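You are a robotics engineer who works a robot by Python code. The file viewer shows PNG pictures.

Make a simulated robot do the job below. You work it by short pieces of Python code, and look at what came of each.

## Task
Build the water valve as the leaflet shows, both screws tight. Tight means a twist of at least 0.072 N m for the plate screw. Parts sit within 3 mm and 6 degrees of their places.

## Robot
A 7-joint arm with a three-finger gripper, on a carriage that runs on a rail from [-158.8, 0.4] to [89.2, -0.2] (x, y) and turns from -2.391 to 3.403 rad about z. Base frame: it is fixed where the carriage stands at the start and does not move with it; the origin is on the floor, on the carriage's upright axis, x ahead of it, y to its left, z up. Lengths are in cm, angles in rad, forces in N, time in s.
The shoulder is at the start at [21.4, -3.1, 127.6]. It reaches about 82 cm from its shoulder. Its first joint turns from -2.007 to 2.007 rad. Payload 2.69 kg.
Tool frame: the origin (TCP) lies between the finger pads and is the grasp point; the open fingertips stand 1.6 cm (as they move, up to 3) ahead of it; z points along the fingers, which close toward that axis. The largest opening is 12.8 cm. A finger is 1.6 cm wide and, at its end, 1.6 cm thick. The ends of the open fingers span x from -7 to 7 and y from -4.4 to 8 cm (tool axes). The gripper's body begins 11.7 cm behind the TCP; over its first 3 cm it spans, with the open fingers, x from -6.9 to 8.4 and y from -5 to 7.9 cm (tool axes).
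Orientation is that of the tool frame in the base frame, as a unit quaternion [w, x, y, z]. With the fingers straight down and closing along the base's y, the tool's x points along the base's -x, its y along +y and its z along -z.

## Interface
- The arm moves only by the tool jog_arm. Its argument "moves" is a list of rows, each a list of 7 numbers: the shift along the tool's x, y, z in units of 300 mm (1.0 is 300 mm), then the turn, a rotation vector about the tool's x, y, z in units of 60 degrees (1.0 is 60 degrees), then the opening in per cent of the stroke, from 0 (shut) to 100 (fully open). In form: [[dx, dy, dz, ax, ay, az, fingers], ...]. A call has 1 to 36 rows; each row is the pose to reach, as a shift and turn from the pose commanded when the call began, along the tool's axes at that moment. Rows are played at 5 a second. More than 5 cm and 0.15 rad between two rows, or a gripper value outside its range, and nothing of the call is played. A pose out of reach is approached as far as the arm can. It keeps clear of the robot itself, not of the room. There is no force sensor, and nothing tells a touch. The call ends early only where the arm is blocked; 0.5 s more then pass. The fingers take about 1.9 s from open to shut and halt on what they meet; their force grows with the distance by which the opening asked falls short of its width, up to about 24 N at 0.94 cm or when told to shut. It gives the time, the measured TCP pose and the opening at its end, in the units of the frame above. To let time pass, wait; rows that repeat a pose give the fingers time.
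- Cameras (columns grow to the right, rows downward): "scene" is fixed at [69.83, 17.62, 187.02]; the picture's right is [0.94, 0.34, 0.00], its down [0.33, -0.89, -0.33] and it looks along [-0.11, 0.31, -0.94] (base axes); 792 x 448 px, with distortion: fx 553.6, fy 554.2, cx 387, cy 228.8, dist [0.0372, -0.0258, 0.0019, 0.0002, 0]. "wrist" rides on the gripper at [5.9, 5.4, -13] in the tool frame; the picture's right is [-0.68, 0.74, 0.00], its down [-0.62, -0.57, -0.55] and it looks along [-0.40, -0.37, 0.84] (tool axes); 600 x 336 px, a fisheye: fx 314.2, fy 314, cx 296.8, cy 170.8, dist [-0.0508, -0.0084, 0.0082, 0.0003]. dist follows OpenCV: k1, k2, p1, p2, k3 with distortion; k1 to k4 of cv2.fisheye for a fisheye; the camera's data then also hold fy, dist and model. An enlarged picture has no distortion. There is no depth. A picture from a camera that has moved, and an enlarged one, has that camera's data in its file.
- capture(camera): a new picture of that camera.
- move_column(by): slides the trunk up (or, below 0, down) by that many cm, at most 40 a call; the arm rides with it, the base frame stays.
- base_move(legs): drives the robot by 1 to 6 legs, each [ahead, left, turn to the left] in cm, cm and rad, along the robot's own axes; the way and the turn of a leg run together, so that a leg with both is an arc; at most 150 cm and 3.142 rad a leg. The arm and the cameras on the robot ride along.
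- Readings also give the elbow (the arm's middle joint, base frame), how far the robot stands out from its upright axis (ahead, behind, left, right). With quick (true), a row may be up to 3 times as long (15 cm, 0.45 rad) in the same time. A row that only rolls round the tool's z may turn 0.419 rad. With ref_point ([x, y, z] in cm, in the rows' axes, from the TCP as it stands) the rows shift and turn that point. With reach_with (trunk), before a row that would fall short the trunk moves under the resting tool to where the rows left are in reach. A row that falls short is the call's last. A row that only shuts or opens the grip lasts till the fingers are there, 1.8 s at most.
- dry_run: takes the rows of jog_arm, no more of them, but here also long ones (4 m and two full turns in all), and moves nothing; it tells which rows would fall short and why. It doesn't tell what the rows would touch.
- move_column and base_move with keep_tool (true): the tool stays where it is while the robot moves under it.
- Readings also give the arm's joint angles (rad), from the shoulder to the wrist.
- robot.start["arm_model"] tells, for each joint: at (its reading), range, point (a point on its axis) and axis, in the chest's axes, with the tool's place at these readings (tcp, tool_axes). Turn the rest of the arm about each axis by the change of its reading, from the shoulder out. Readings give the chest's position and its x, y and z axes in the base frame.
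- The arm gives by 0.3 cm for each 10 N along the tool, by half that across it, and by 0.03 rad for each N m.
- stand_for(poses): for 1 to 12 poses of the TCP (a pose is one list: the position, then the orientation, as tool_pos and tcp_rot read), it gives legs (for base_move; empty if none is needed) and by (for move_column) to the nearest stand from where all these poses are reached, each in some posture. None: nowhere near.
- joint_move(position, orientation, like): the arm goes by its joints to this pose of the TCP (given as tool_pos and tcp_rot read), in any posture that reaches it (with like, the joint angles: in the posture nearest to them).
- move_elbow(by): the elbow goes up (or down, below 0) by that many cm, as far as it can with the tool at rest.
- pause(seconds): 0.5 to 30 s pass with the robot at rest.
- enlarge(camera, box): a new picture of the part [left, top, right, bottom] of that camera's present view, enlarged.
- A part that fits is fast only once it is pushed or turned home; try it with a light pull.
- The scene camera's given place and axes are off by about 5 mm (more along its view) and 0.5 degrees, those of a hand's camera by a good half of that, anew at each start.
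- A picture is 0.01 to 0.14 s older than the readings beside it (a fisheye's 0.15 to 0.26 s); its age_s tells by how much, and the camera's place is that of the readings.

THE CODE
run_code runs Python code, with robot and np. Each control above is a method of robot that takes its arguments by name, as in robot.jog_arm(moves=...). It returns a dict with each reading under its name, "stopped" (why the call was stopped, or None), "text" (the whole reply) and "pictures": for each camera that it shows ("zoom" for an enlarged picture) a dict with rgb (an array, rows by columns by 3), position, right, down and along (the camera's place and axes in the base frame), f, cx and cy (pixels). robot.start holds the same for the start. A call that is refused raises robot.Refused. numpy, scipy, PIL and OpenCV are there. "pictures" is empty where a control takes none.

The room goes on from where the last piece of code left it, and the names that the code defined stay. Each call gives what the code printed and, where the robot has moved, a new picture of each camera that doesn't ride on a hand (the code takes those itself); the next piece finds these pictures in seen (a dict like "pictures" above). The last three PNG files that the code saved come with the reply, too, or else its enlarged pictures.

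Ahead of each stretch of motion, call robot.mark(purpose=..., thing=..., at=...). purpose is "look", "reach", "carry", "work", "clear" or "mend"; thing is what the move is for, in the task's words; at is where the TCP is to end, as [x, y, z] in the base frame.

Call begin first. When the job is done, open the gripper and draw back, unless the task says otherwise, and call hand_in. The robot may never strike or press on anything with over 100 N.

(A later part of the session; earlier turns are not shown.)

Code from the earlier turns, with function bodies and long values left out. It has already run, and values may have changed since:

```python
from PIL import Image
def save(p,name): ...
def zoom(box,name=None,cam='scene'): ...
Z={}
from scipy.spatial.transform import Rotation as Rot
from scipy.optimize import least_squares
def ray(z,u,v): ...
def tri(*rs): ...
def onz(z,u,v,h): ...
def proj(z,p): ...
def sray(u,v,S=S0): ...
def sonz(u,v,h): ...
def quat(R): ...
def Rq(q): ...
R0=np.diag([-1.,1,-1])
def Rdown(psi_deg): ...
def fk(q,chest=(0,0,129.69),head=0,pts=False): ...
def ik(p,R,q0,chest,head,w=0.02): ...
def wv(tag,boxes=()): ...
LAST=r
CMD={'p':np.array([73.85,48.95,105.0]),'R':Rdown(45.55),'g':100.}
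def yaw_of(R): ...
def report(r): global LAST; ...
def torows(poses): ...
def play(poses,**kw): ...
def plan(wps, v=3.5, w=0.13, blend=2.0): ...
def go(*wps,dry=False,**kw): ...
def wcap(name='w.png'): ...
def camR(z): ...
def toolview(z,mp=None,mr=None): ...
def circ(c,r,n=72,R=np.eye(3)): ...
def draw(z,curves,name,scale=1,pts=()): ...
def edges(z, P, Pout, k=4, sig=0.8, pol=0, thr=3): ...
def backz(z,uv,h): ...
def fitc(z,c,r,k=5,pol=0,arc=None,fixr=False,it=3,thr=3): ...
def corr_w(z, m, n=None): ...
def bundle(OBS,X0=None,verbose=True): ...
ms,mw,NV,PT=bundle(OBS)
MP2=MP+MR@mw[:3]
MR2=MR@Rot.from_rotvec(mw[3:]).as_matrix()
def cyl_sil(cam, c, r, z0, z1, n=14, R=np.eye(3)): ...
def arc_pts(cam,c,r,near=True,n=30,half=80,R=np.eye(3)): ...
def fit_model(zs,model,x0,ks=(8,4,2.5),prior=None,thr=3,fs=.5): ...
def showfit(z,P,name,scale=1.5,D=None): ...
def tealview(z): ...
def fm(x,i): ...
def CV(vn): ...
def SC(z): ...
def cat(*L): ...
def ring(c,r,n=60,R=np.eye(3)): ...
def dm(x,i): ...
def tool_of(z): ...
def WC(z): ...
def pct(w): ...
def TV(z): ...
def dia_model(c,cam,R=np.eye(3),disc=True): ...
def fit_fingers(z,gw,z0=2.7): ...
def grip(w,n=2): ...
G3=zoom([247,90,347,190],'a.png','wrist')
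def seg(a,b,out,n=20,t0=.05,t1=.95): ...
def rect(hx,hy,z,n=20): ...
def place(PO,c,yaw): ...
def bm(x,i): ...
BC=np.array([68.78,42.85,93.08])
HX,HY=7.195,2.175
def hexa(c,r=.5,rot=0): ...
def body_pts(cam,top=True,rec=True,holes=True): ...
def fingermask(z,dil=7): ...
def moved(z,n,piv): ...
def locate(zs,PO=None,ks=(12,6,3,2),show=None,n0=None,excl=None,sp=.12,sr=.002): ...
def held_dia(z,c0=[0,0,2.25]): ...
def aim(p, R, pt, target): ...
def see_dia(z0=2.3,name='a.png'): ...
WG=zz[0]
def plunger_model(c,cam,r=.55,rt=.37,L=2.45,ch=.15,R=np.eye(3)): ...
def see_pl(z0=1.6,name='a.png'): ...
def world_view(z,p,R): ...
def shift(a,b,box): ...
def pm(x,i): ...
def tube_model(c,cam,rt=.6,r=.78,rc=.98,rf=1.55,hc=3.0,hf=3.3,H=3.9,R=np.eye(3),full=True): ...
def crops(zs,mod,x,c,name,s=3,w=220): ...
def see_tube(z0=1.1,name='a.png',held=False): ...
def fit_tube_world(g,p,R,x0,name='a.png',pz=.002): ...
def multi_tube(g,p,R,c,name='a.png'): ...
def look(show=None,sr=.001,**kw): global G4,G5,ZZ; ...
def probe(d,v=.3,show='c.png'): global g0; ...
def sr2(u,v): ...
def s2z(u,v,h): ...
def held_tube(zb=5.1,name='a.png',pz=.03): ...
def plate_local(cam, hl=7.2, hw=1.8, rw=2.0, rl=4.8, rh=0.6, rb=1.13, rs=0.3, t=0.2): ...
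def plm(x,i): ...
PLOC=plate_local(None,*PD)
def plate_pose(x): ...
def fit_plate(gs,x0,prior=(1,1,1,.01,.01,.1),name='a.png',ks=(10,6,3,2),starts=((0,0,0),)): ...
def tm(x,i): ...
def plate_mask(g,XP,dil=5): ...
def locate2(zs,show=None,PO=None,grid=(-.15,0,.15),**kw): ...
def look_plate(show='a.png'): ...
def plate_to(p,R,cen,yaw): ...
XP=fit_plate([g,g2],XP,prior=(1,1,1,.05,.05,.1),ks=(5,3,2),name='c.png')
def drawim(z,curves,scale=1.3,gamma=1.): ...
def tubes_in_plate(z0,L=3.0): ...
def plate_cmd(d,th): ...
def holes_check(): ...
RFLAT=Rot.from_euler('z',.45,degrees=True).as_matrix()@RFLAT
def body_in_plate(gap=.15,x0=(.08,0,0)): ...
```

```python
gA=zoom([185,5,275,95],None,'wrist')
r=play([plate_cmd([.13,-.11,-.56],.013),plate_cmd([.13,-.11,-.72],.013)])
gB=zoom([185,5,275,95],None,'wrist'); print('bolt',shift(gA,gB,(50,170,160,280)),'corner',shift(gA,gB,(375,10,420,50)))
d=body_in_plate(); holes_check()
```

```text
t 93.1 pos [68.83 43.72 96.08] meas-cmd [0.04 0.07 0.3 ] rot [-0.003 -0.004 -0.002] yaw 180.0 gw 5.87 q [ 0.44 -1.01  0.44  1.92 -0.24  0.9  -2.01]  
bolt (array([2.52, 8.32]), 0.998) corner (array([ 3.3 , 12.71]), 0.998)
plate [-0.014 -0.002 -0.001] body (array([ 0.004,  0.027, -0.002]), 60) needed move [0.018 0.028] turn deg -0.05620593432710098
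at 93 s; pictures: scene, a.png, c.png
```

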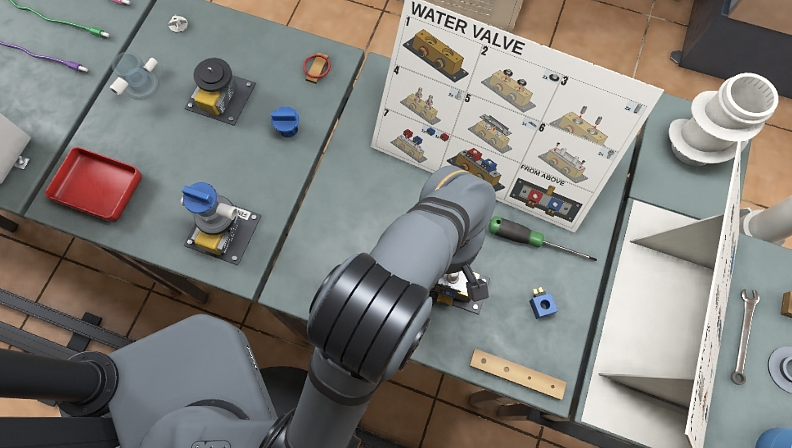

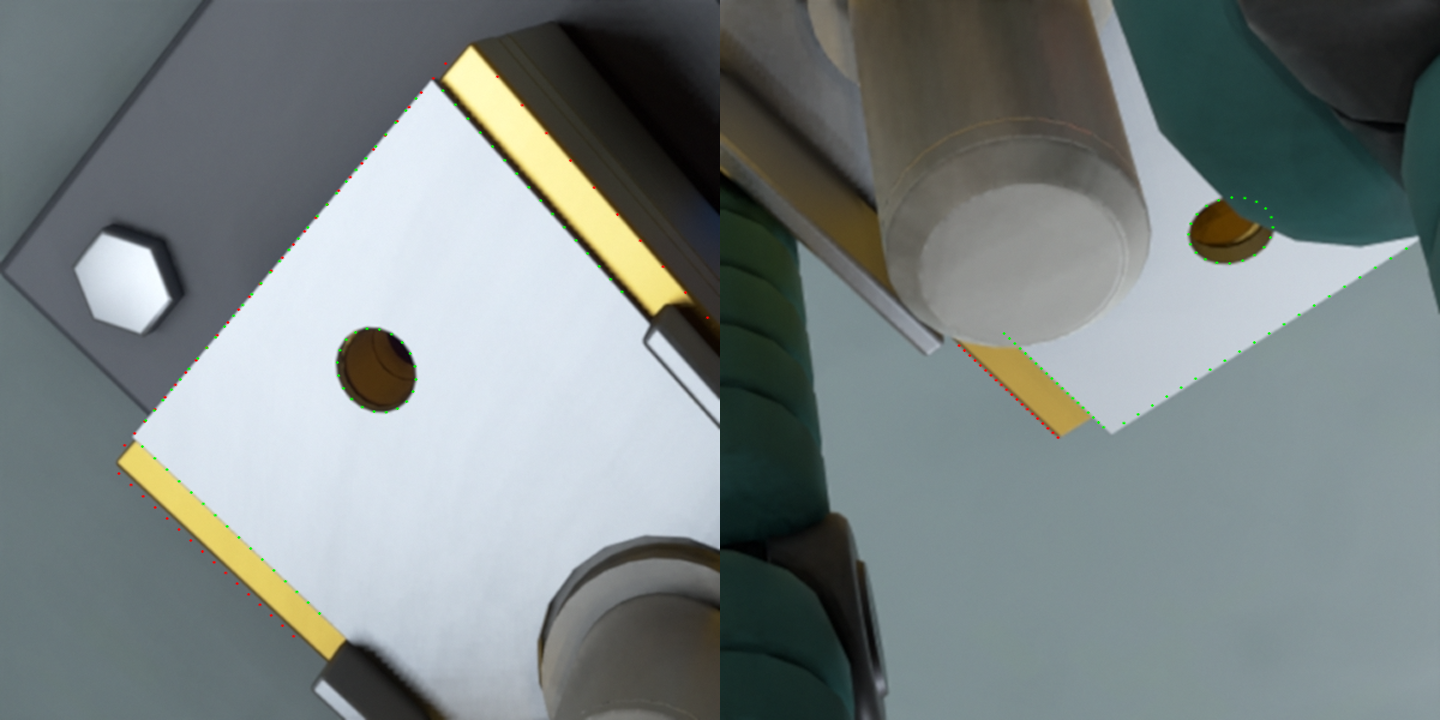

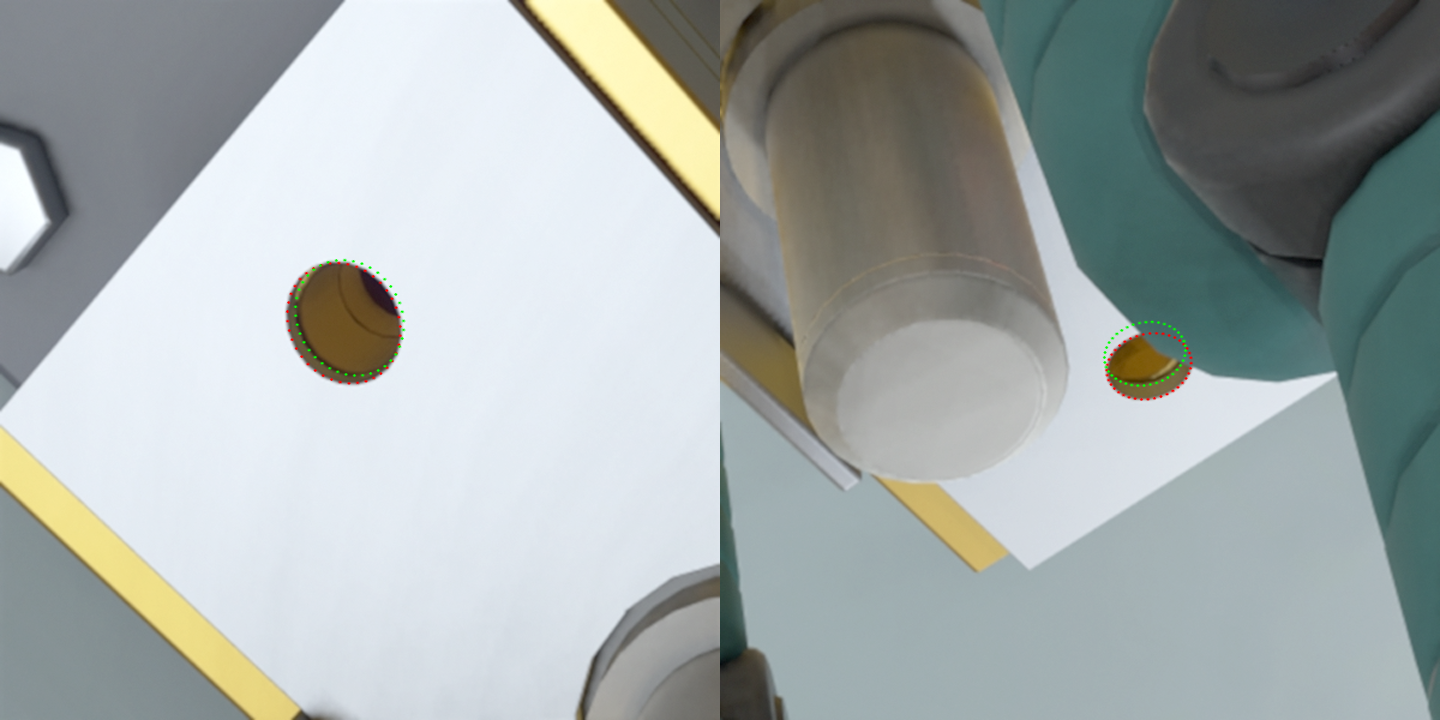

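```python
robot.mark(purpose='clear',thing='plate',at=[68.8,43.7,101])
a=plate_cmd([.13,-.11,-.60],.013)
r=play([a]+[(a[0],a[1],pct(7.2))]*2)
holes_check()
tv=TV(G3)
for nm,u,v in [('cap',437,268),('cap lower end',400,305),('cap upper end',478,228),('knuckle far outer',520,200)]:
    o,d=ray(tv,u,v); print(nm,[ (o+d*(xx-o[0])/d[0]).round(2) for xx in (.7,.85,1.0)])
robot.mark(purpose='reach',thing='plate screw',at=[68.7,55,92.2])
r=go(dict(p=[68.8,43.7,100.6],v=2),dict(p=[68.71,55.0,98.5],R=Rdown(180),g=pct(2.6)),dict(p=[68.71,55.0,94.6],v=1.5))
F=wcap(); g=zoom([257,80,337,160],'a.png','wrist')
```

```text
t 94.0 pos [68.73 43.63 95.82] meas-cmd [-0.06 -0.02 -0.08] rot [-0.005 -0.004 -0.   ] yaw -179.9 gw 7.23 q [ 0.44 -1.02  0.44  1.92 -0.24  0.9  -2.  ]  
cap [array([ 0.7 ,  1.96, -0.78]), array([ 0.85,  2.06, -1.14]), array([ 1.  ,  2.15, -1.49])]
cap lower end [array([ 0.7 ,  1.59, -0.9 ]), array([ 0.85,  1.7 , -1.25]), array([ 1. ,  1.8, -1.6])]
cap upper end [array([ 0.7 ,  2.37, -0.67]), array([ 0.85,  2.46, -1.03]), array([ 1.  ,  2.54, -1.39])]
knuckle far outer [array([ 0.7 ,  2.76, -0.76]), array([ 0.85,  2.83, -1.11]), array([ 1.  ,  2.91, -1.46])]
t 96.6 pos [68.66 55.09 94.52] meas-cmd [-0.05  0.09 -0.08] rot [-0.002  0.     0.002] yaw -179.9 gw 2.61 q [ 0.2  -0.78  0.72  1.44 -0.31  1.14 -2.08]
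at 97 s; pictures: scene, c.png, w.png, a.png
```

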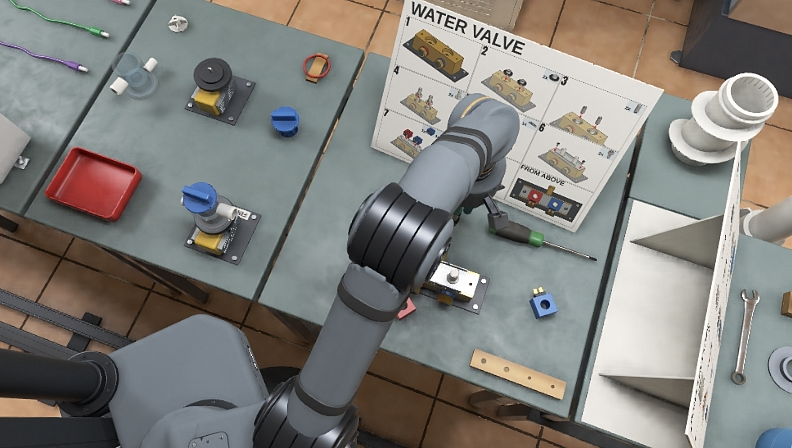

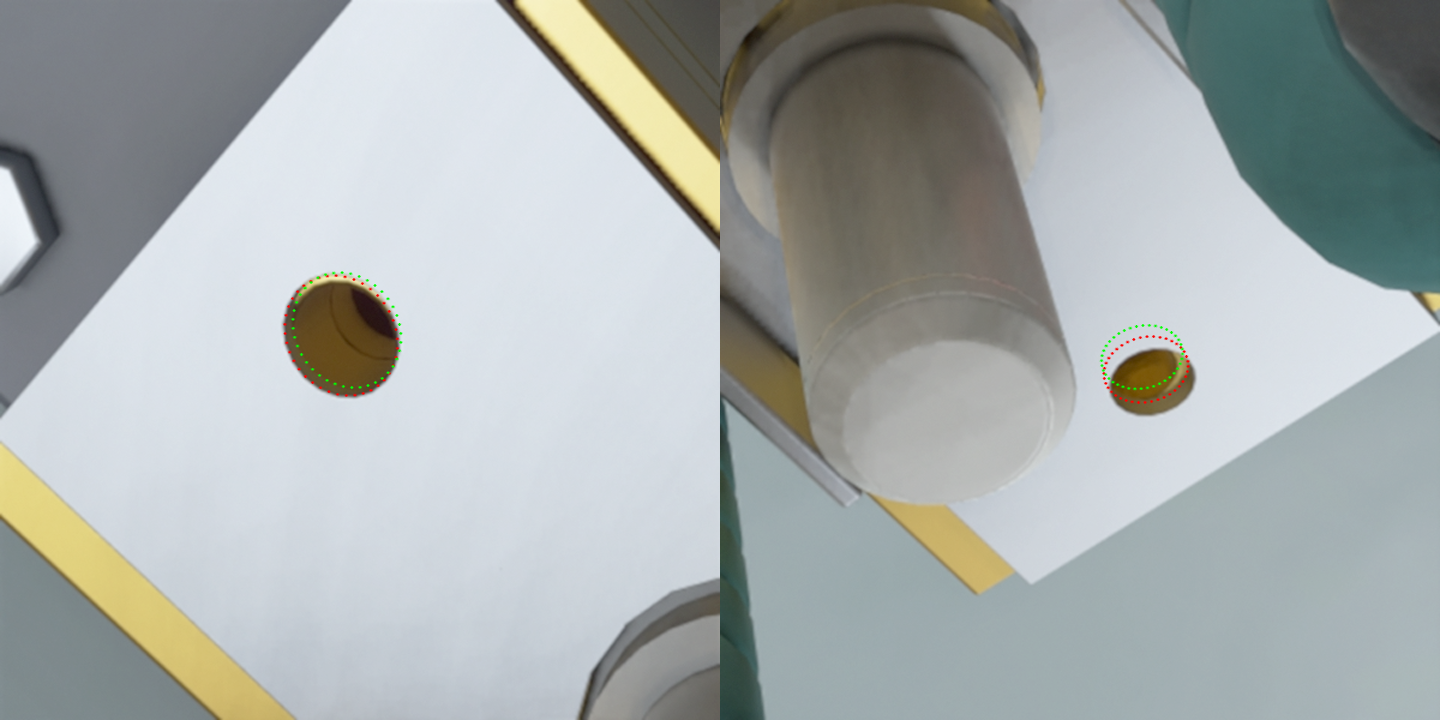

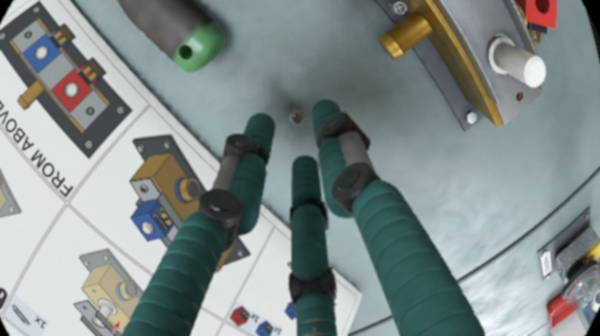

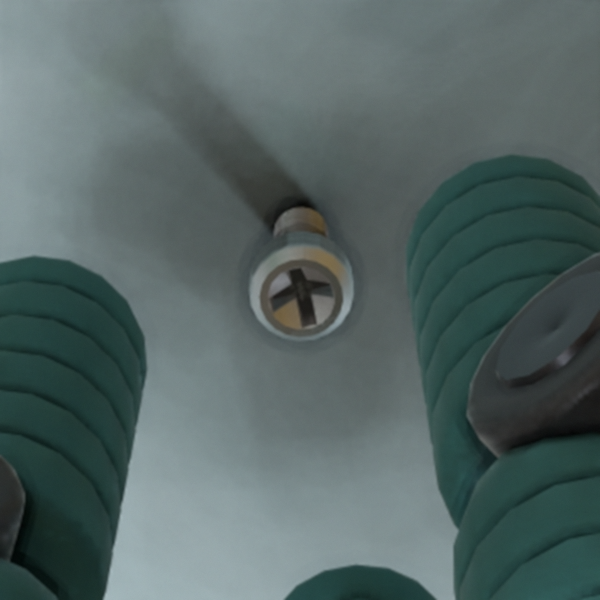

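```python
S1=zoom([272,88,322,138],None,'wrist'); S2=zoom([372,0,432,56],'a.png','wrist'); S3=zoom([360,0,560,140],'b.png','wrist')
def plate_world(cen=BC+[.03,-.03,.15],yaw=0): return place(PLOC,np.array(cen),yaw)
cam=WC(S3)['position']
P,O=body_pts(cam,rec=False,holes=False)
p,R,zz=locate2([S3,S2],PO=(P,O),sr=.001,show='c.png')
HP3=(p,R)
```

```text
locate n [ 0.438 -0.154  0.565 -0.001  0.     0.001] inliers 158 / 161 tcp [69.142 55.063 94.932] tcp-cmd [0.43 0.06 0.33] tilt [-0.001 -0.001  0.002]
at 97 s; pictures: a.png, b.png, c.png
```

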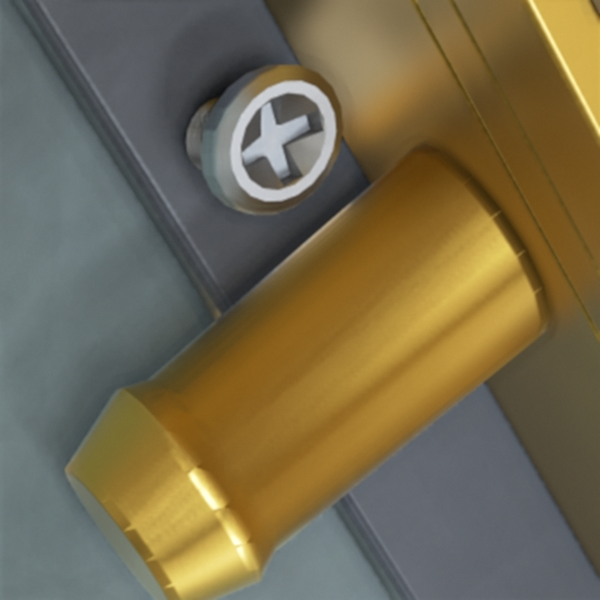

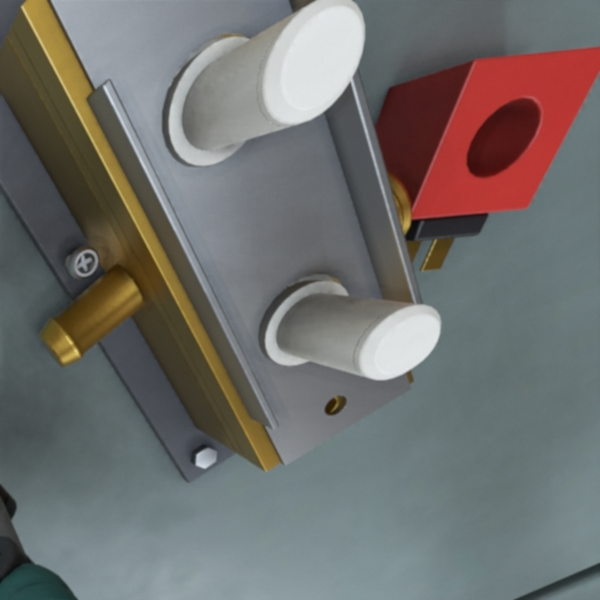

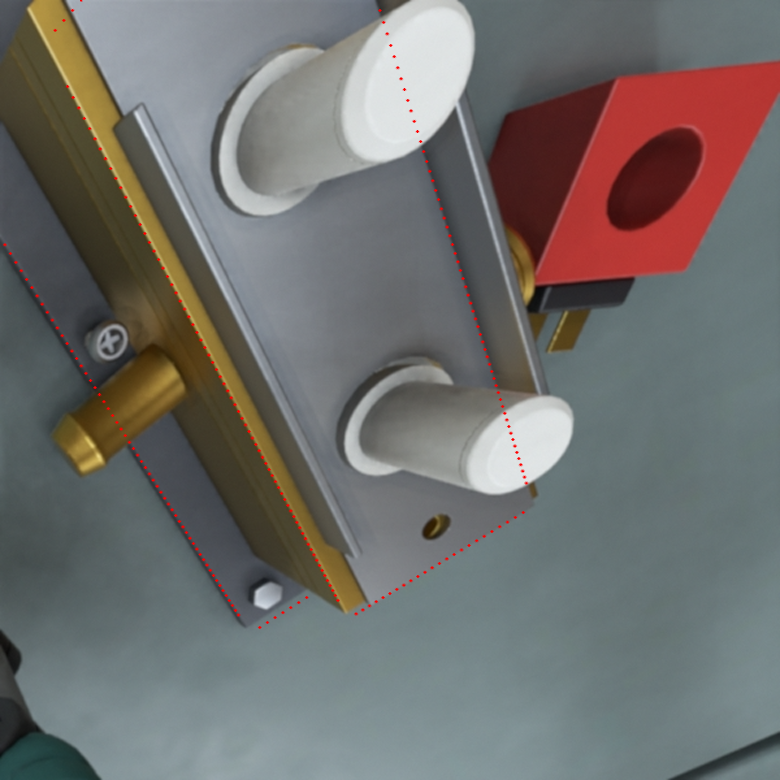

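```python
def pnp(z,pairs,sp=.1,sr=.0015):
    z=WC(z); piv=z['position'].copy()
    R=camR(z)@MR2.T; p=z['position']-R@MP2; n00=(CMD['p']+np.array(LAST['tool_pos']))/2+[0,0,.05]-p
    X=np.array([a for a,b in pairs],float);U=np.array([b for a,b in pairs],float)
    s=least_squares(lambda n:np.r_[(proj(moved(z,n,piv),X)-U).ravel()/.7,(n[:3]-n00)/sp,n[3:]/sr],np.zeros(6))
    zz=moved(z,s.x,piv); R=camR(zz)@MR2.T; p=zz['position']-R@MP2
    print('pnp tcp',p,'res',(s.fun[:2*len(X)]*.7).round(1)); return p,R
p,R=pnp(S3,[([60.28,45.35,88.92],(206,457)),(BC+[-HX,HY,0],(268,471.5)),(PT['coilR'],(503.5,137)),([62.61,42.82,93.23],(335,405))]); HP3=(p,R)
def screw_model(c,cam,rt=.36,ri=.29,r=.46,ch=.1,hh=.38,rs=.25,L=1.58,R=R0):
    ax=R[:,2]
    return cat(ring(c,rt,24,R=R),ring(c,ri,24,R=R),arc_pts(cam,c+ax*ch,r,near=False,R=R,half=90,n=20),arc_pts(cam,c+ax*hh,r,near=True,R=R,n=20),arc_pts(cam,c+ax*L,rs,near=True,R=R,n=14,half=90))
w1=world_view(S1,p,R); zs=[w1,SC(Z['scr1']),CV('1b')]
print(tri(ray(w1,*proj(w1,onz(world_view(g,p,R),302,295,89.75))),ray(zs[1],396,214),ray(zs[2],526,246)))
def sm(x,i): return screw_model(x[:3]+(np.r_[x[10+2*(i-1):12+2*(i-1)],0] if i else 0),zs[i]['position'],*x[3:10])
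c=onz(world_view(g,p,R),302,295,89.75); d1=onz(zs[1],396,214,89.75)-c; d2=onz(zs[2],526,246,89.75)-c; print(c,d1,d2)
x,sd,res,D=fit_model(zs,sm,np.r_[c,.36,.29,.46,.1,.38,.25,1.55,d1[:2],d2[:2]],prior=[1,1,.01]+[.1]*7+[.1]*4,ks=(4,3,2)); print(x,'\n',sd,res); SD=x[3:10]; SC1=x[:3]
crops(zs,sm,x,x[:3]-[0,0,.6],'a.png',3,300)
```

```text
pnp tcp [68.696 55.028 94.576] res [ 1.1 -0.1  0.  -0.5  1.3  0.4 -2.3  0.1]
(array([68.716, 54.998, 89.549]), [0.019, 0.012, 0.03])
[68.792 54.955 89.75 ] [-0.07  -0.024  0.   ] [-0.105 -0.013  0.   ]
[68.777 54.981 89.75   0.361  0.288  0.45   0.122  0.396  0.249  1.471 -0.054 -0.039 -0.078 -0.008] 
 [0.002 0.002 0.005 0.001 0.001 0.002 0.007 0.008 0.002 0.01  0.002 0.002 0.004 0.004] 0.2365340668010253
at 97 s; pictures: a.png
```

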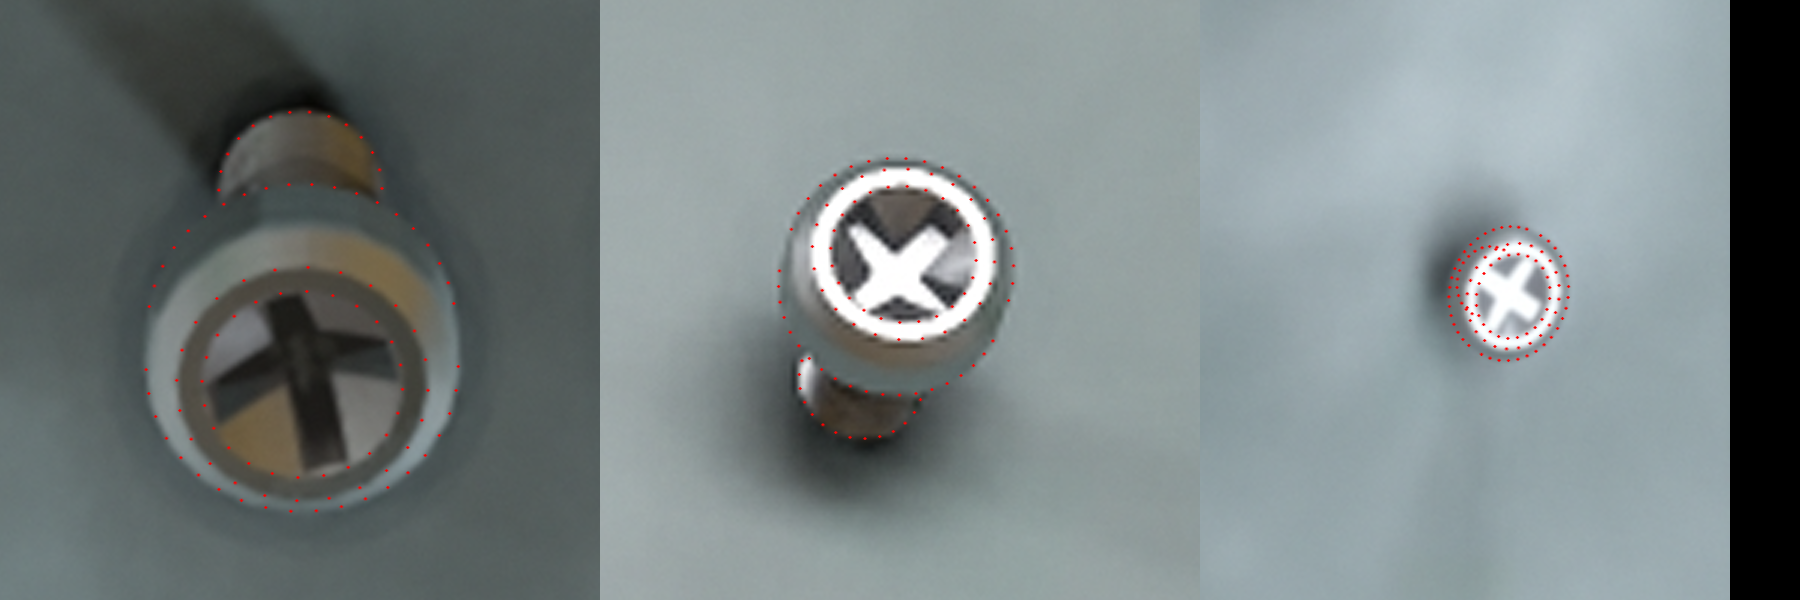

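```python
SD=np.array([.36,.288,.45,.12,.4,.25,1.46])
w2=world_view(S2,p,R); zs=[w2,CV('1a'),CV('2a'),WG]
print(tri(ray(w2,283,141),ray(zs[1],439,222.5),ray(zs[2],289,231),ray(WG,*proj(WG,[70.27,45.75,89.9]))))
Ry_=Rot.from_euler('x',-90,degrees=True).as_matrix()  # axis +y
def cm(x,i):
    off=np.r_[x[8+2*i:10+2*i],0]; cam=zs[i]['position']
    L=[screw_model(x[:3]+off,cam,*SD)]
    L[0]=(L[0][0][:68 if i else None],L[0][1][:68 if i else None])
    L+=[cyl_sil(cam,np.array([68.78,45.03,x[3]])+off,x[4],.3,2.0,R=Ry_,n=24)]
    L+=[seg(np.array([70.8,46.33+x[5],88.63+x[6]])+off,np.array([72.5,46.33+x[5],88.63+x[6]])+off,[0,1,0],12)]
    if i==0: L+=[seg(np.array([66,45.03,88.63+x[6]])+off,np.array([67.2,45.03,88.63+x[6]])+off,[0,1,0],12),seg(np.array([70.2,45.03,88.63+x[6]])+off,np.array([71,45.03,88.63+x[6]])+off,[0,1,0],12)]
    return cat(*L)
x,sd,res,D=fit_model(zs,cm,np.r_[70.27,45.75,90.0,90.4,.75,0,0,0,np.zeros(8)],prior=[1,1,1,1,.1,.05,.05,1]+[.03]*8,ks=(14,8,4,3,2)); print(x,'\n',sd,res)
ims=[]
for i,z in enumerate(zs):
    s=1 if i==0 else 3; im=drawim(z,[cm(x,i)[0]],s); u,v=proj(z,[69.5,46,90])*s; ims.append(np.array(Image.fromarray(im).crop((int(u)-280,int(v)-300,int(u)+280,int(v)+300))))
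Image.fromarray(np.hstack(ims[:3])).save('a.png')
```

```text
(array([70.228, 45.756, 90.019]), [0.017, 0.01, 0.028, 0.027])
[70.159 45.681 90.266 90.52   0.778 -0.09   0.244  0.     0.112  0.132 -0.022  0.073 -0.025  0.086 -0.058  0.047] 
 [0.003 0.005 0.019 0.018 0.001 0.002 0.031 0.5   0.006 0.007 0.002 0.005 0.003 0.006 0.005 0.005] 0.25929587372302576
at 97 s; pictures: a.png
```

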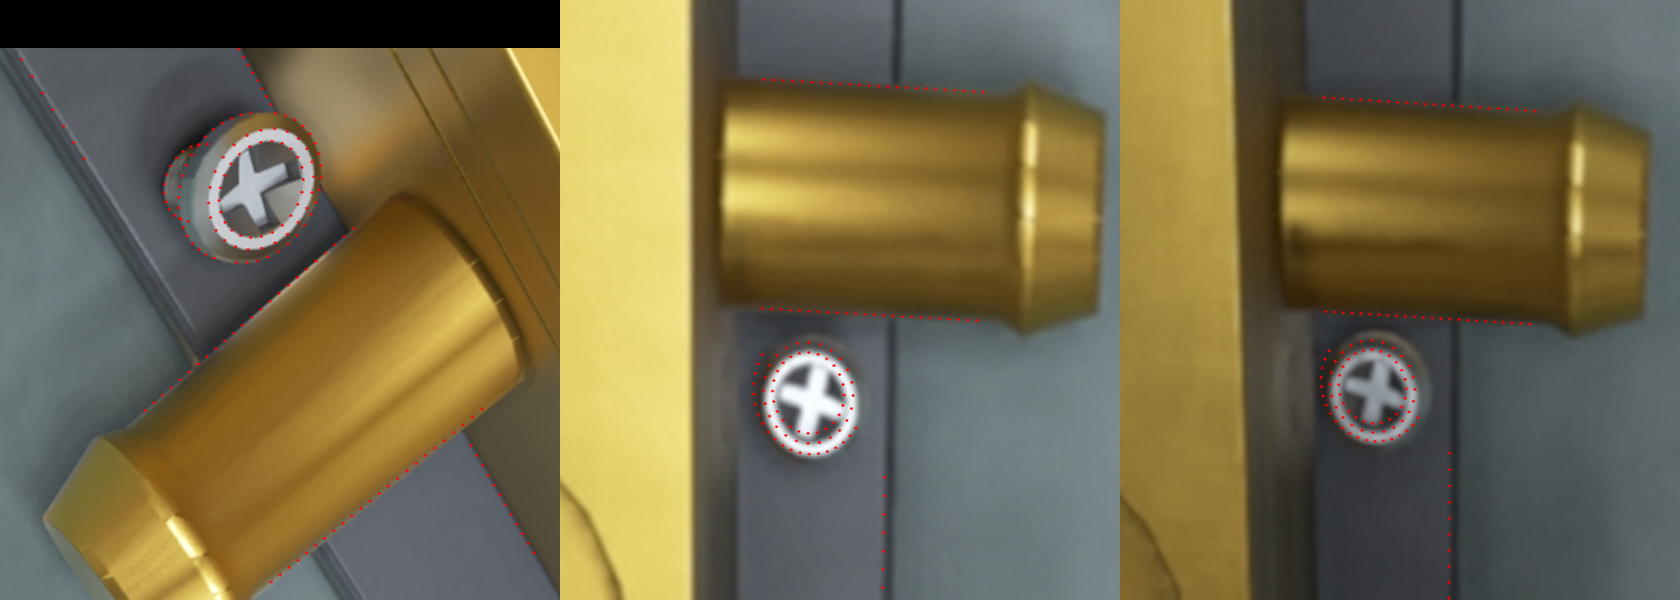

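```python
c=onz(w1,*proj(w1,SC1),89.62); a=CMD['p']+(c+[0,0,2.25]-p); print(c,a)
r=go(dict(p=a,g=pct(1.9),v=1.2),blend=1)
def see_screw(z0=2.25,name='a.png',held=False,R_=None):
    g=zoom([272,108,322,158],None,'wrist'); tv=TV(g); m=fingermask(g,4); out=[]
    def full(x): return screw_model(x[:3],MP2,*SD,R=Rot.from_rotvec([x[3],x[4],0]).as_matrix())
    for d in (-.12,-.04,.04,.12):
      for l in (-.1,0,.1):
        b=np.array([.74,.67])*d+np.array([-.67,.74])*l; x0=np.array([b[0],b[1],z0,0,0])
        uv=np.clip(proj(tv,full(x0)[0]).round().astype(int),0,599); k=~m[uv[:,1],uv[:,0]]
        def mod(x,i):
            P,O=full(x); return P[k],O[k]
        x,sd,res,D=fit_model([tv],mod,x0,ks=(10,5,3),prior=[1,1,.02,.1,.1] if held else [1,1,.02,.005,.005])
        uv,ok,n=D[0]; e=((proj(tv,mod(x,0)[0])-uv)*n).sum(1); out.append((int((ok&(abs(e)<1.2)).sum()),res,x))
    out.sort(key=lambda a:-a[0]); Image.fromarray(np.hstack([drawim(tv,[],1.3,.7),drawim(tv,[full(out[0][2])[0]],1.3,.7)])).save(name); print(out[0],out[1]); return out[0][2]
x=see_screw()
```

```text
[68.735 55.019 89.62 ] [68.75  54.992 91.894]
t 98.3 pos [68.76 55.01 91.89] meas-cmd [ 0.01  0.02 -0.  ] rot [-0.002  0.     0.002] yaw -179.9 gw 1.88 q [ 0.22 -0.79  0.78  1.46 -0.29  1.06 -2.05]  
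(90, 0.2332079916978428, array([-0.014,  0.07 ,  2.132, -0.002,  0.002])) (90, 0.2665173237688172, array([-0.013,  0.07 ,  2.13 , -0.002,  0.002]))
at 98 s; pictures: scene, a.png
```

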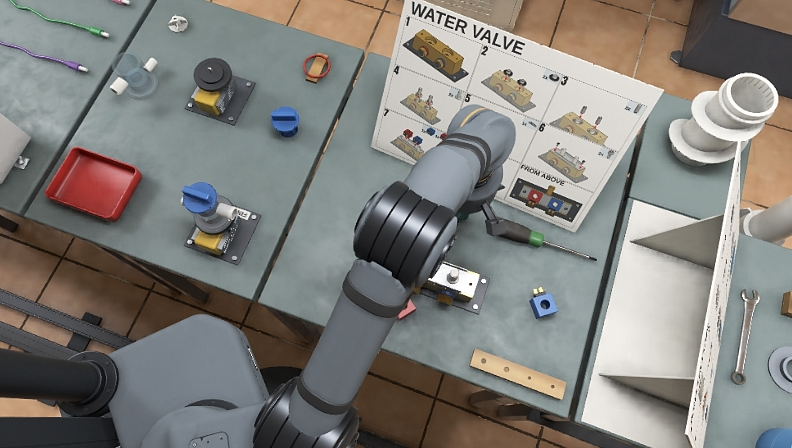

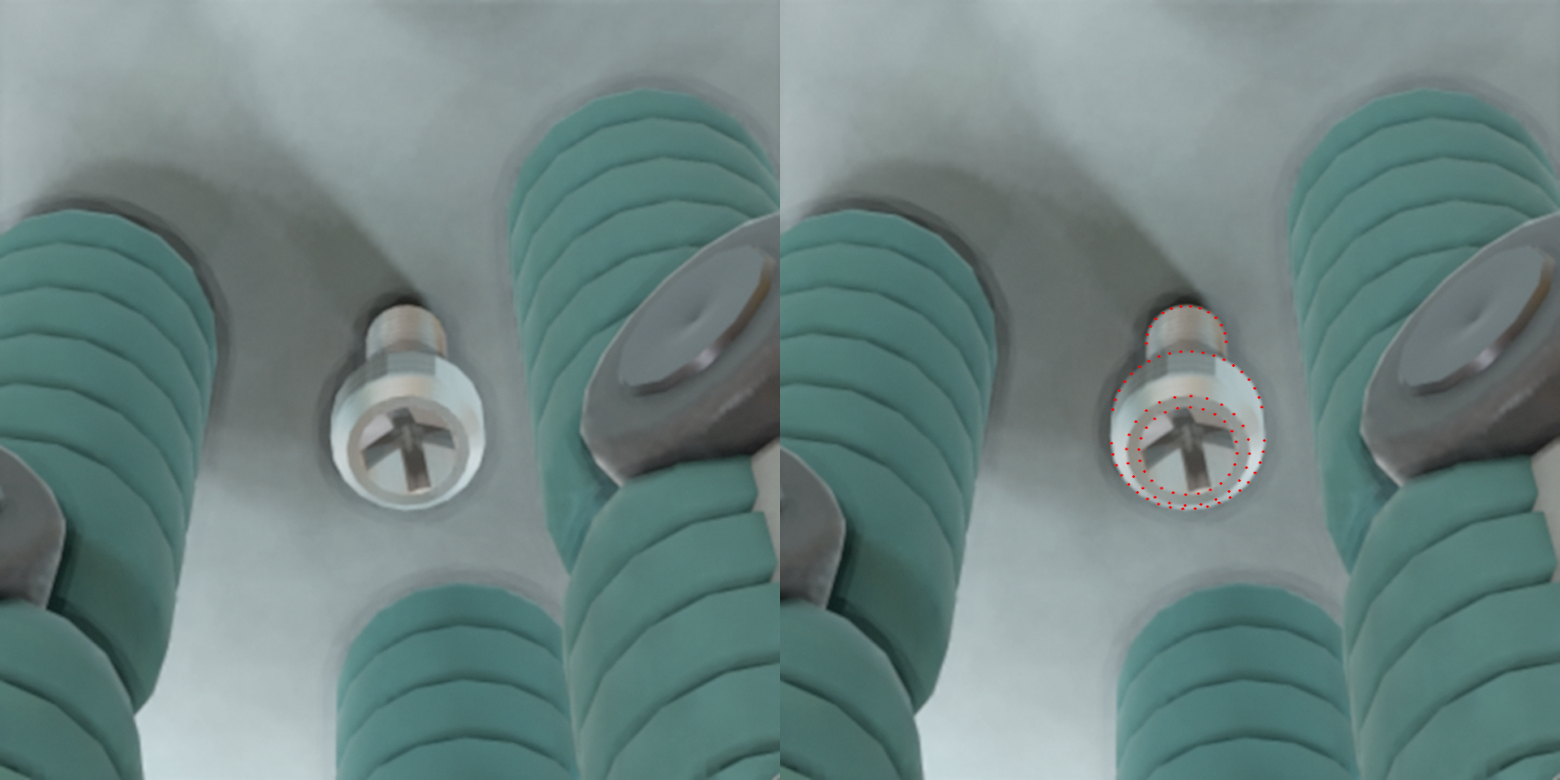

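```python
r=grip(.3)
robot.mark(purpose='carry',thing='plate screw',at=[75.0,42.83,96.3])
r=go(dict(p=CMD['p']+[.2,-.3,3.5],v=2),dict(p=[73,49,99.3]),dict(p=[75.0,42.83,99.0],v=2.5),dict(p=[75.0,42.83,97.5],v=.9))
x=see_screw(2.15,held=True); G4=zoom([217,40,377,200],'b.png','wrist')
```

```text
t 99.0 pos [68.77 55.01 91.89] meas-cmd [ 0.02  0.02 -0.  ] rot [-0.004  0.     0.002] yaw -179.9 gw 0.93 q [ 0.22 -0.79  0.78  1.46 -0.29  1.06 -2.05]  
t 101.6 pos [75.02 42.77 97.47] meas-cmd [ 0.02 -0.06 -0.03] rot [-0.002  0.     0.002] yaw -179.9 gw 0.93 q [ 0.51 -0.93  0.48  1.78 -0.28  1.04 -2.2 ]  
(46, 0.37429207549419874, array([-0.017, -0.041,  2.147, -0.056,  0.002])) (42, 0.33525652669732986, array([-0.017, -0.042,  2.149, -0.057,  0.002]))
at 102 s; pictures: scene, a.png, b.png
```

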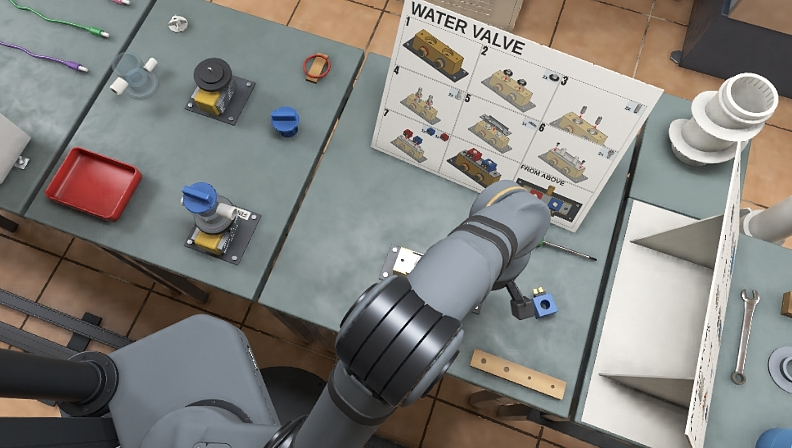

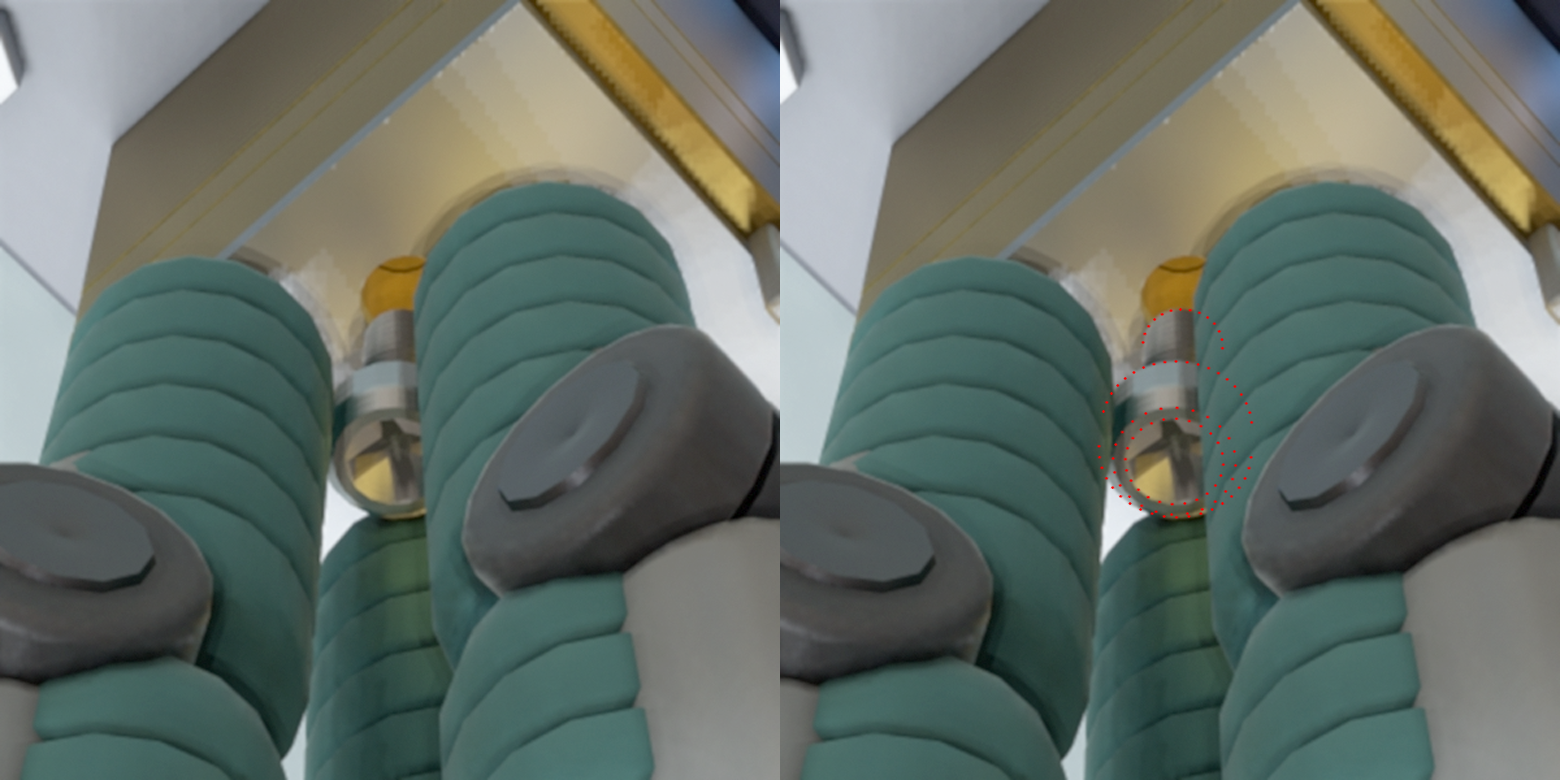

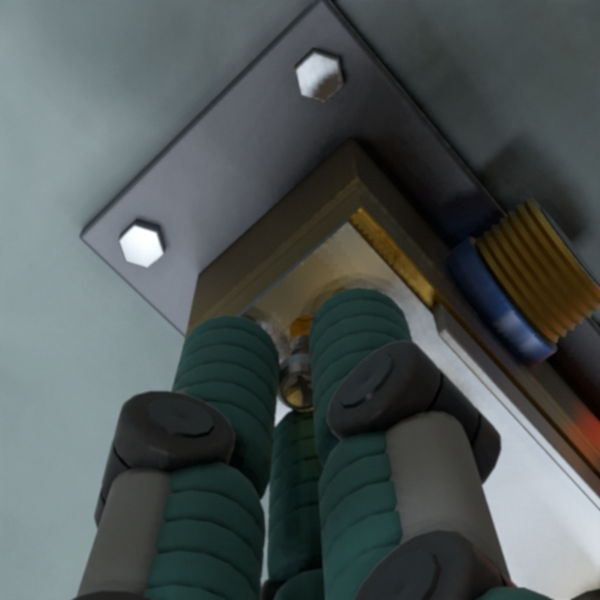

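```python
def hole_in_tool(zt,c0=(0,0),name='a.png',xs=None,r=.305):
    g=zoom([272,108,322,158],None,'wrist'); tv=TV(g); m=fingermask(g,5); out=[]
    for dx in (-.1,0,.1):
      for dy in (-.1,0,.1):
        x0=np.array([c0[0]+dx,c0[1]+dy]); P,O=arc_pts(MP2,np.r_[x0,zt],r,half=115,n=50); uv=np.clip(proj(tv,P).round().astype(int),0,599); k=~m[uv[:,1],uv[:,0]]
        def mod(x,i):
            P,O=arc_pts(MP2,np.r_[x,zt],r,half=115,n=50); return P[k],O[k]
        x,sd,res,D=fit_model([tv],mod,x0,ks=(9,5,3),prior=[1,1],thr=8)
        uv,ok,n=D[0]; e=((proj(tv,mod(x,0)[0])-uv)*n).sum(1); out.append((int((ok&(abs(e)<1)).sum()),res,x))
    out.sort(key=lambda a:-a[0]); x=out[0][2]; print(out[0],out[1])
    cs=[circ(np.r_[x,zt],r,40)]+([xs] if xs is not None else [])
    im=drawim(tv,cs,2.5,.7); Image.fromarray(im[350:1150,400:1100]).save(name); return np.r_[x,zt]
TIP=x[:3]+Rot.from_rotvec([x[3],x[4],0]).apply([0,0,1.46]); print(TIP)
p,R=pnp(G4,[([77.28,45.35,88.92],(141.5,244.5)),([77.28,40.35,88.92],(319,76))])
h=hole_in_tool(p[2]-93.23,xs=circ(TIP,.25,30)); print(h,p+R@h,R@(h-TIP))
```

```text
[-0.014  0.04   3.605]
pnp tcp [74.992 42.884 97.525] res [ 0.2 -0.  -0.2  0.1]
(29, 0.19999133390049273, array([-0.044,  0.063])) (28, 0.1855121115334845, array([-0.044,  0.063]))
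[-0.044  0.063  4.295] [74.958 42.82  93.23 ] [-0.028 -0.023 -0.69 ]
at 102 s; pictures: a.png
```

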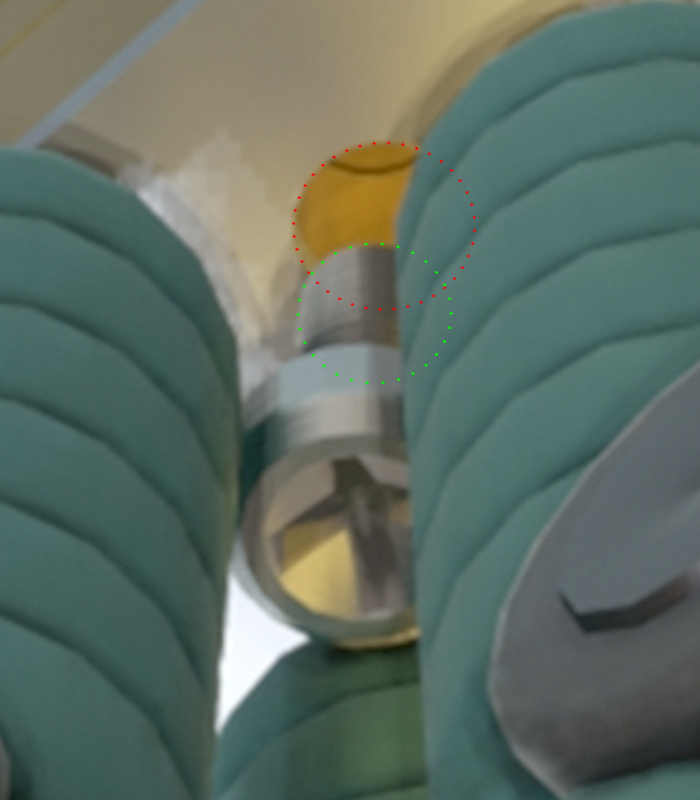

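```python
g0=zoom([272,108,322,158],None,'wrist')
r=go(dict(p=CMD['p']+[-.03,-.025,-.95],v=.3),blend=.5)
G4=zoom([217,40,377,200],'b.png','wrist'); x=see_screw(2.15,held=True)
```

```text
t 102.7 pos [74.97 42.79 96.52] meas-cmd [ 0.   -0.02 -0.03] rot [-0.004  0.     0.002] yaw -179.9 gw 0.93 q [ 0.52 -0.94  0.5   1.79 -0.27  1.   -2.19]  
(40, 0.5540088720452245, array([-0.02 , -0.035,  2.151, -0.013, -0.039])) (39, 0.48658394354093887, array([-0.022, -0.036,  2.152, -0.014, -0.038]))
at 103 s; pictures: scene, b.png, a.png
```

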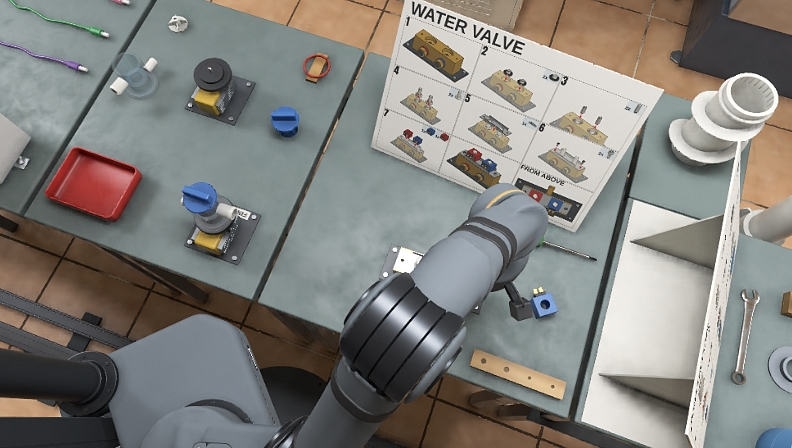

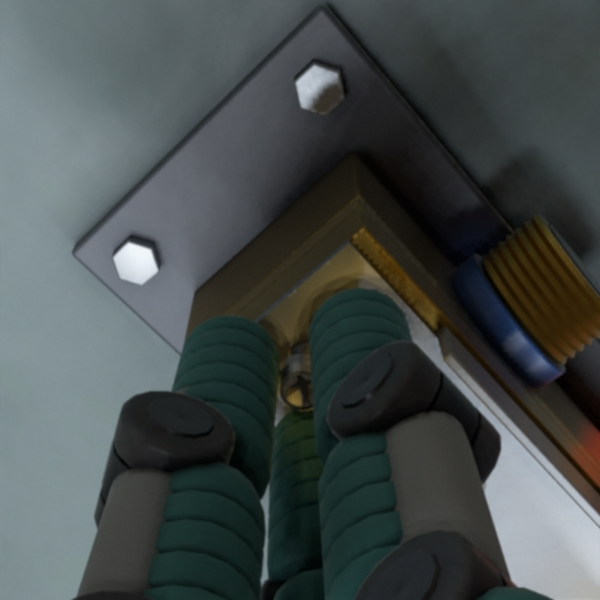

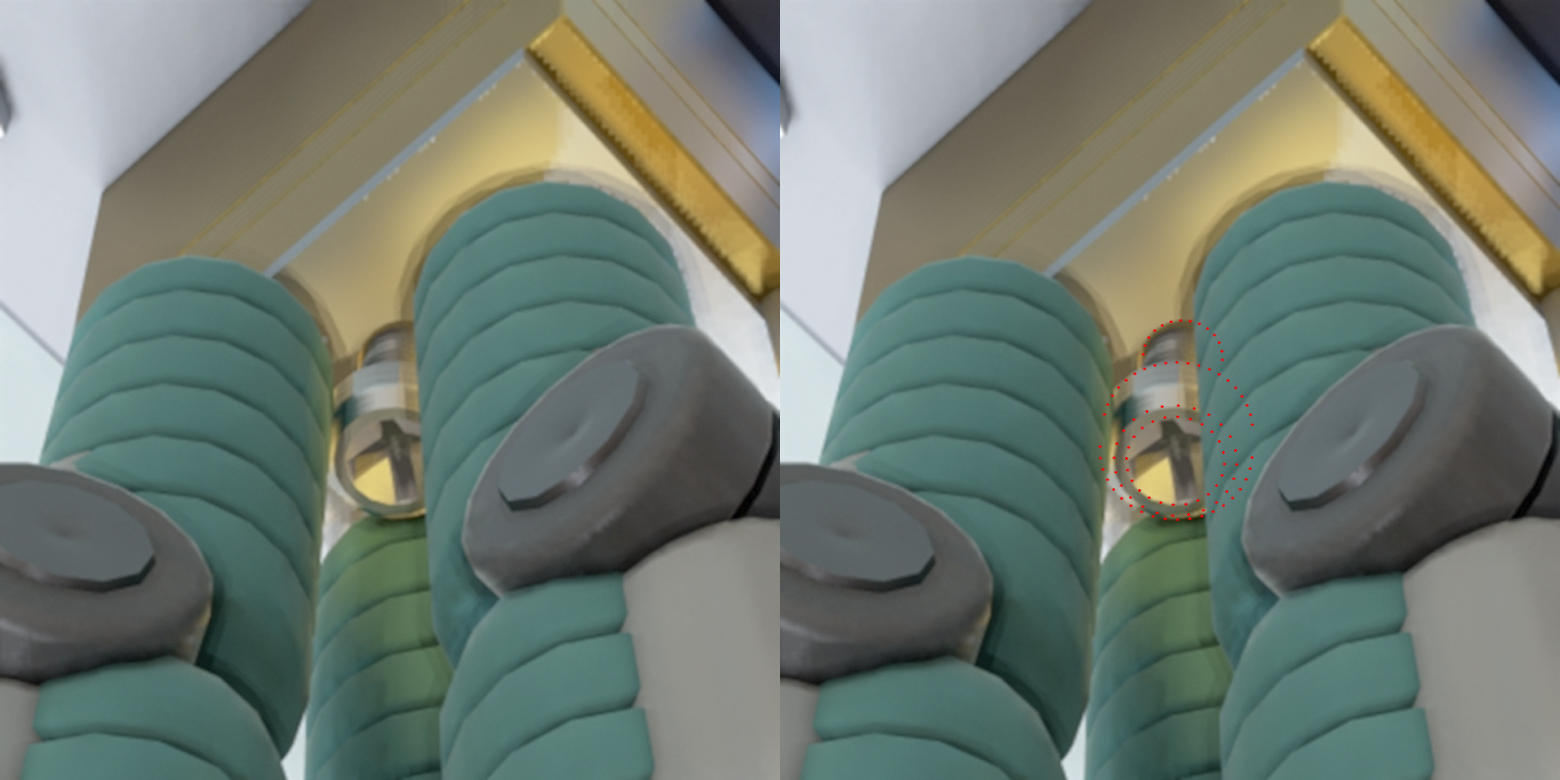

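```python
g0=zoom([272,108,322,158],None,'wrist'); Ga=zoom([217,40,377,200],None,'wrist')
r=go(dict(p=CMD['p']+[0,0,-.36],v=.2),blend=.3)
g=zoom([272,108,322,158],'a.png','wrist'); G4=zoom([217,40,377,200],'b.png','wrist')
print('plate corner',shift(g0,g,(380,10,470,70)),'head',shift(g0,g,(262,310,322,395)),'bolts',shift(Ga,G4,(100,225,170,295)),shift(Ga,G4,(285,50,355,120)))
```

```text
t 103.5 pos [74.97 42.73 96.3 ] meas-cmd [ 0.   -0.08  0.11] rot [-0.002  0.     0.002] yaw -179.9 gw 0.93 q [ 0.52 -0.94  0.5   1.79 -0.27  0.99 -2.19]  
plate corner (array([-1.85, 13.06]), 0.775) head (array([ 0.65, -1.44]), 0.964) bolts (array([-3.47,  5.86]), 0.995) (array([-1.64,  4.18]), 0.994)
at 104 s; pictures: scene, a.png, b.png
```

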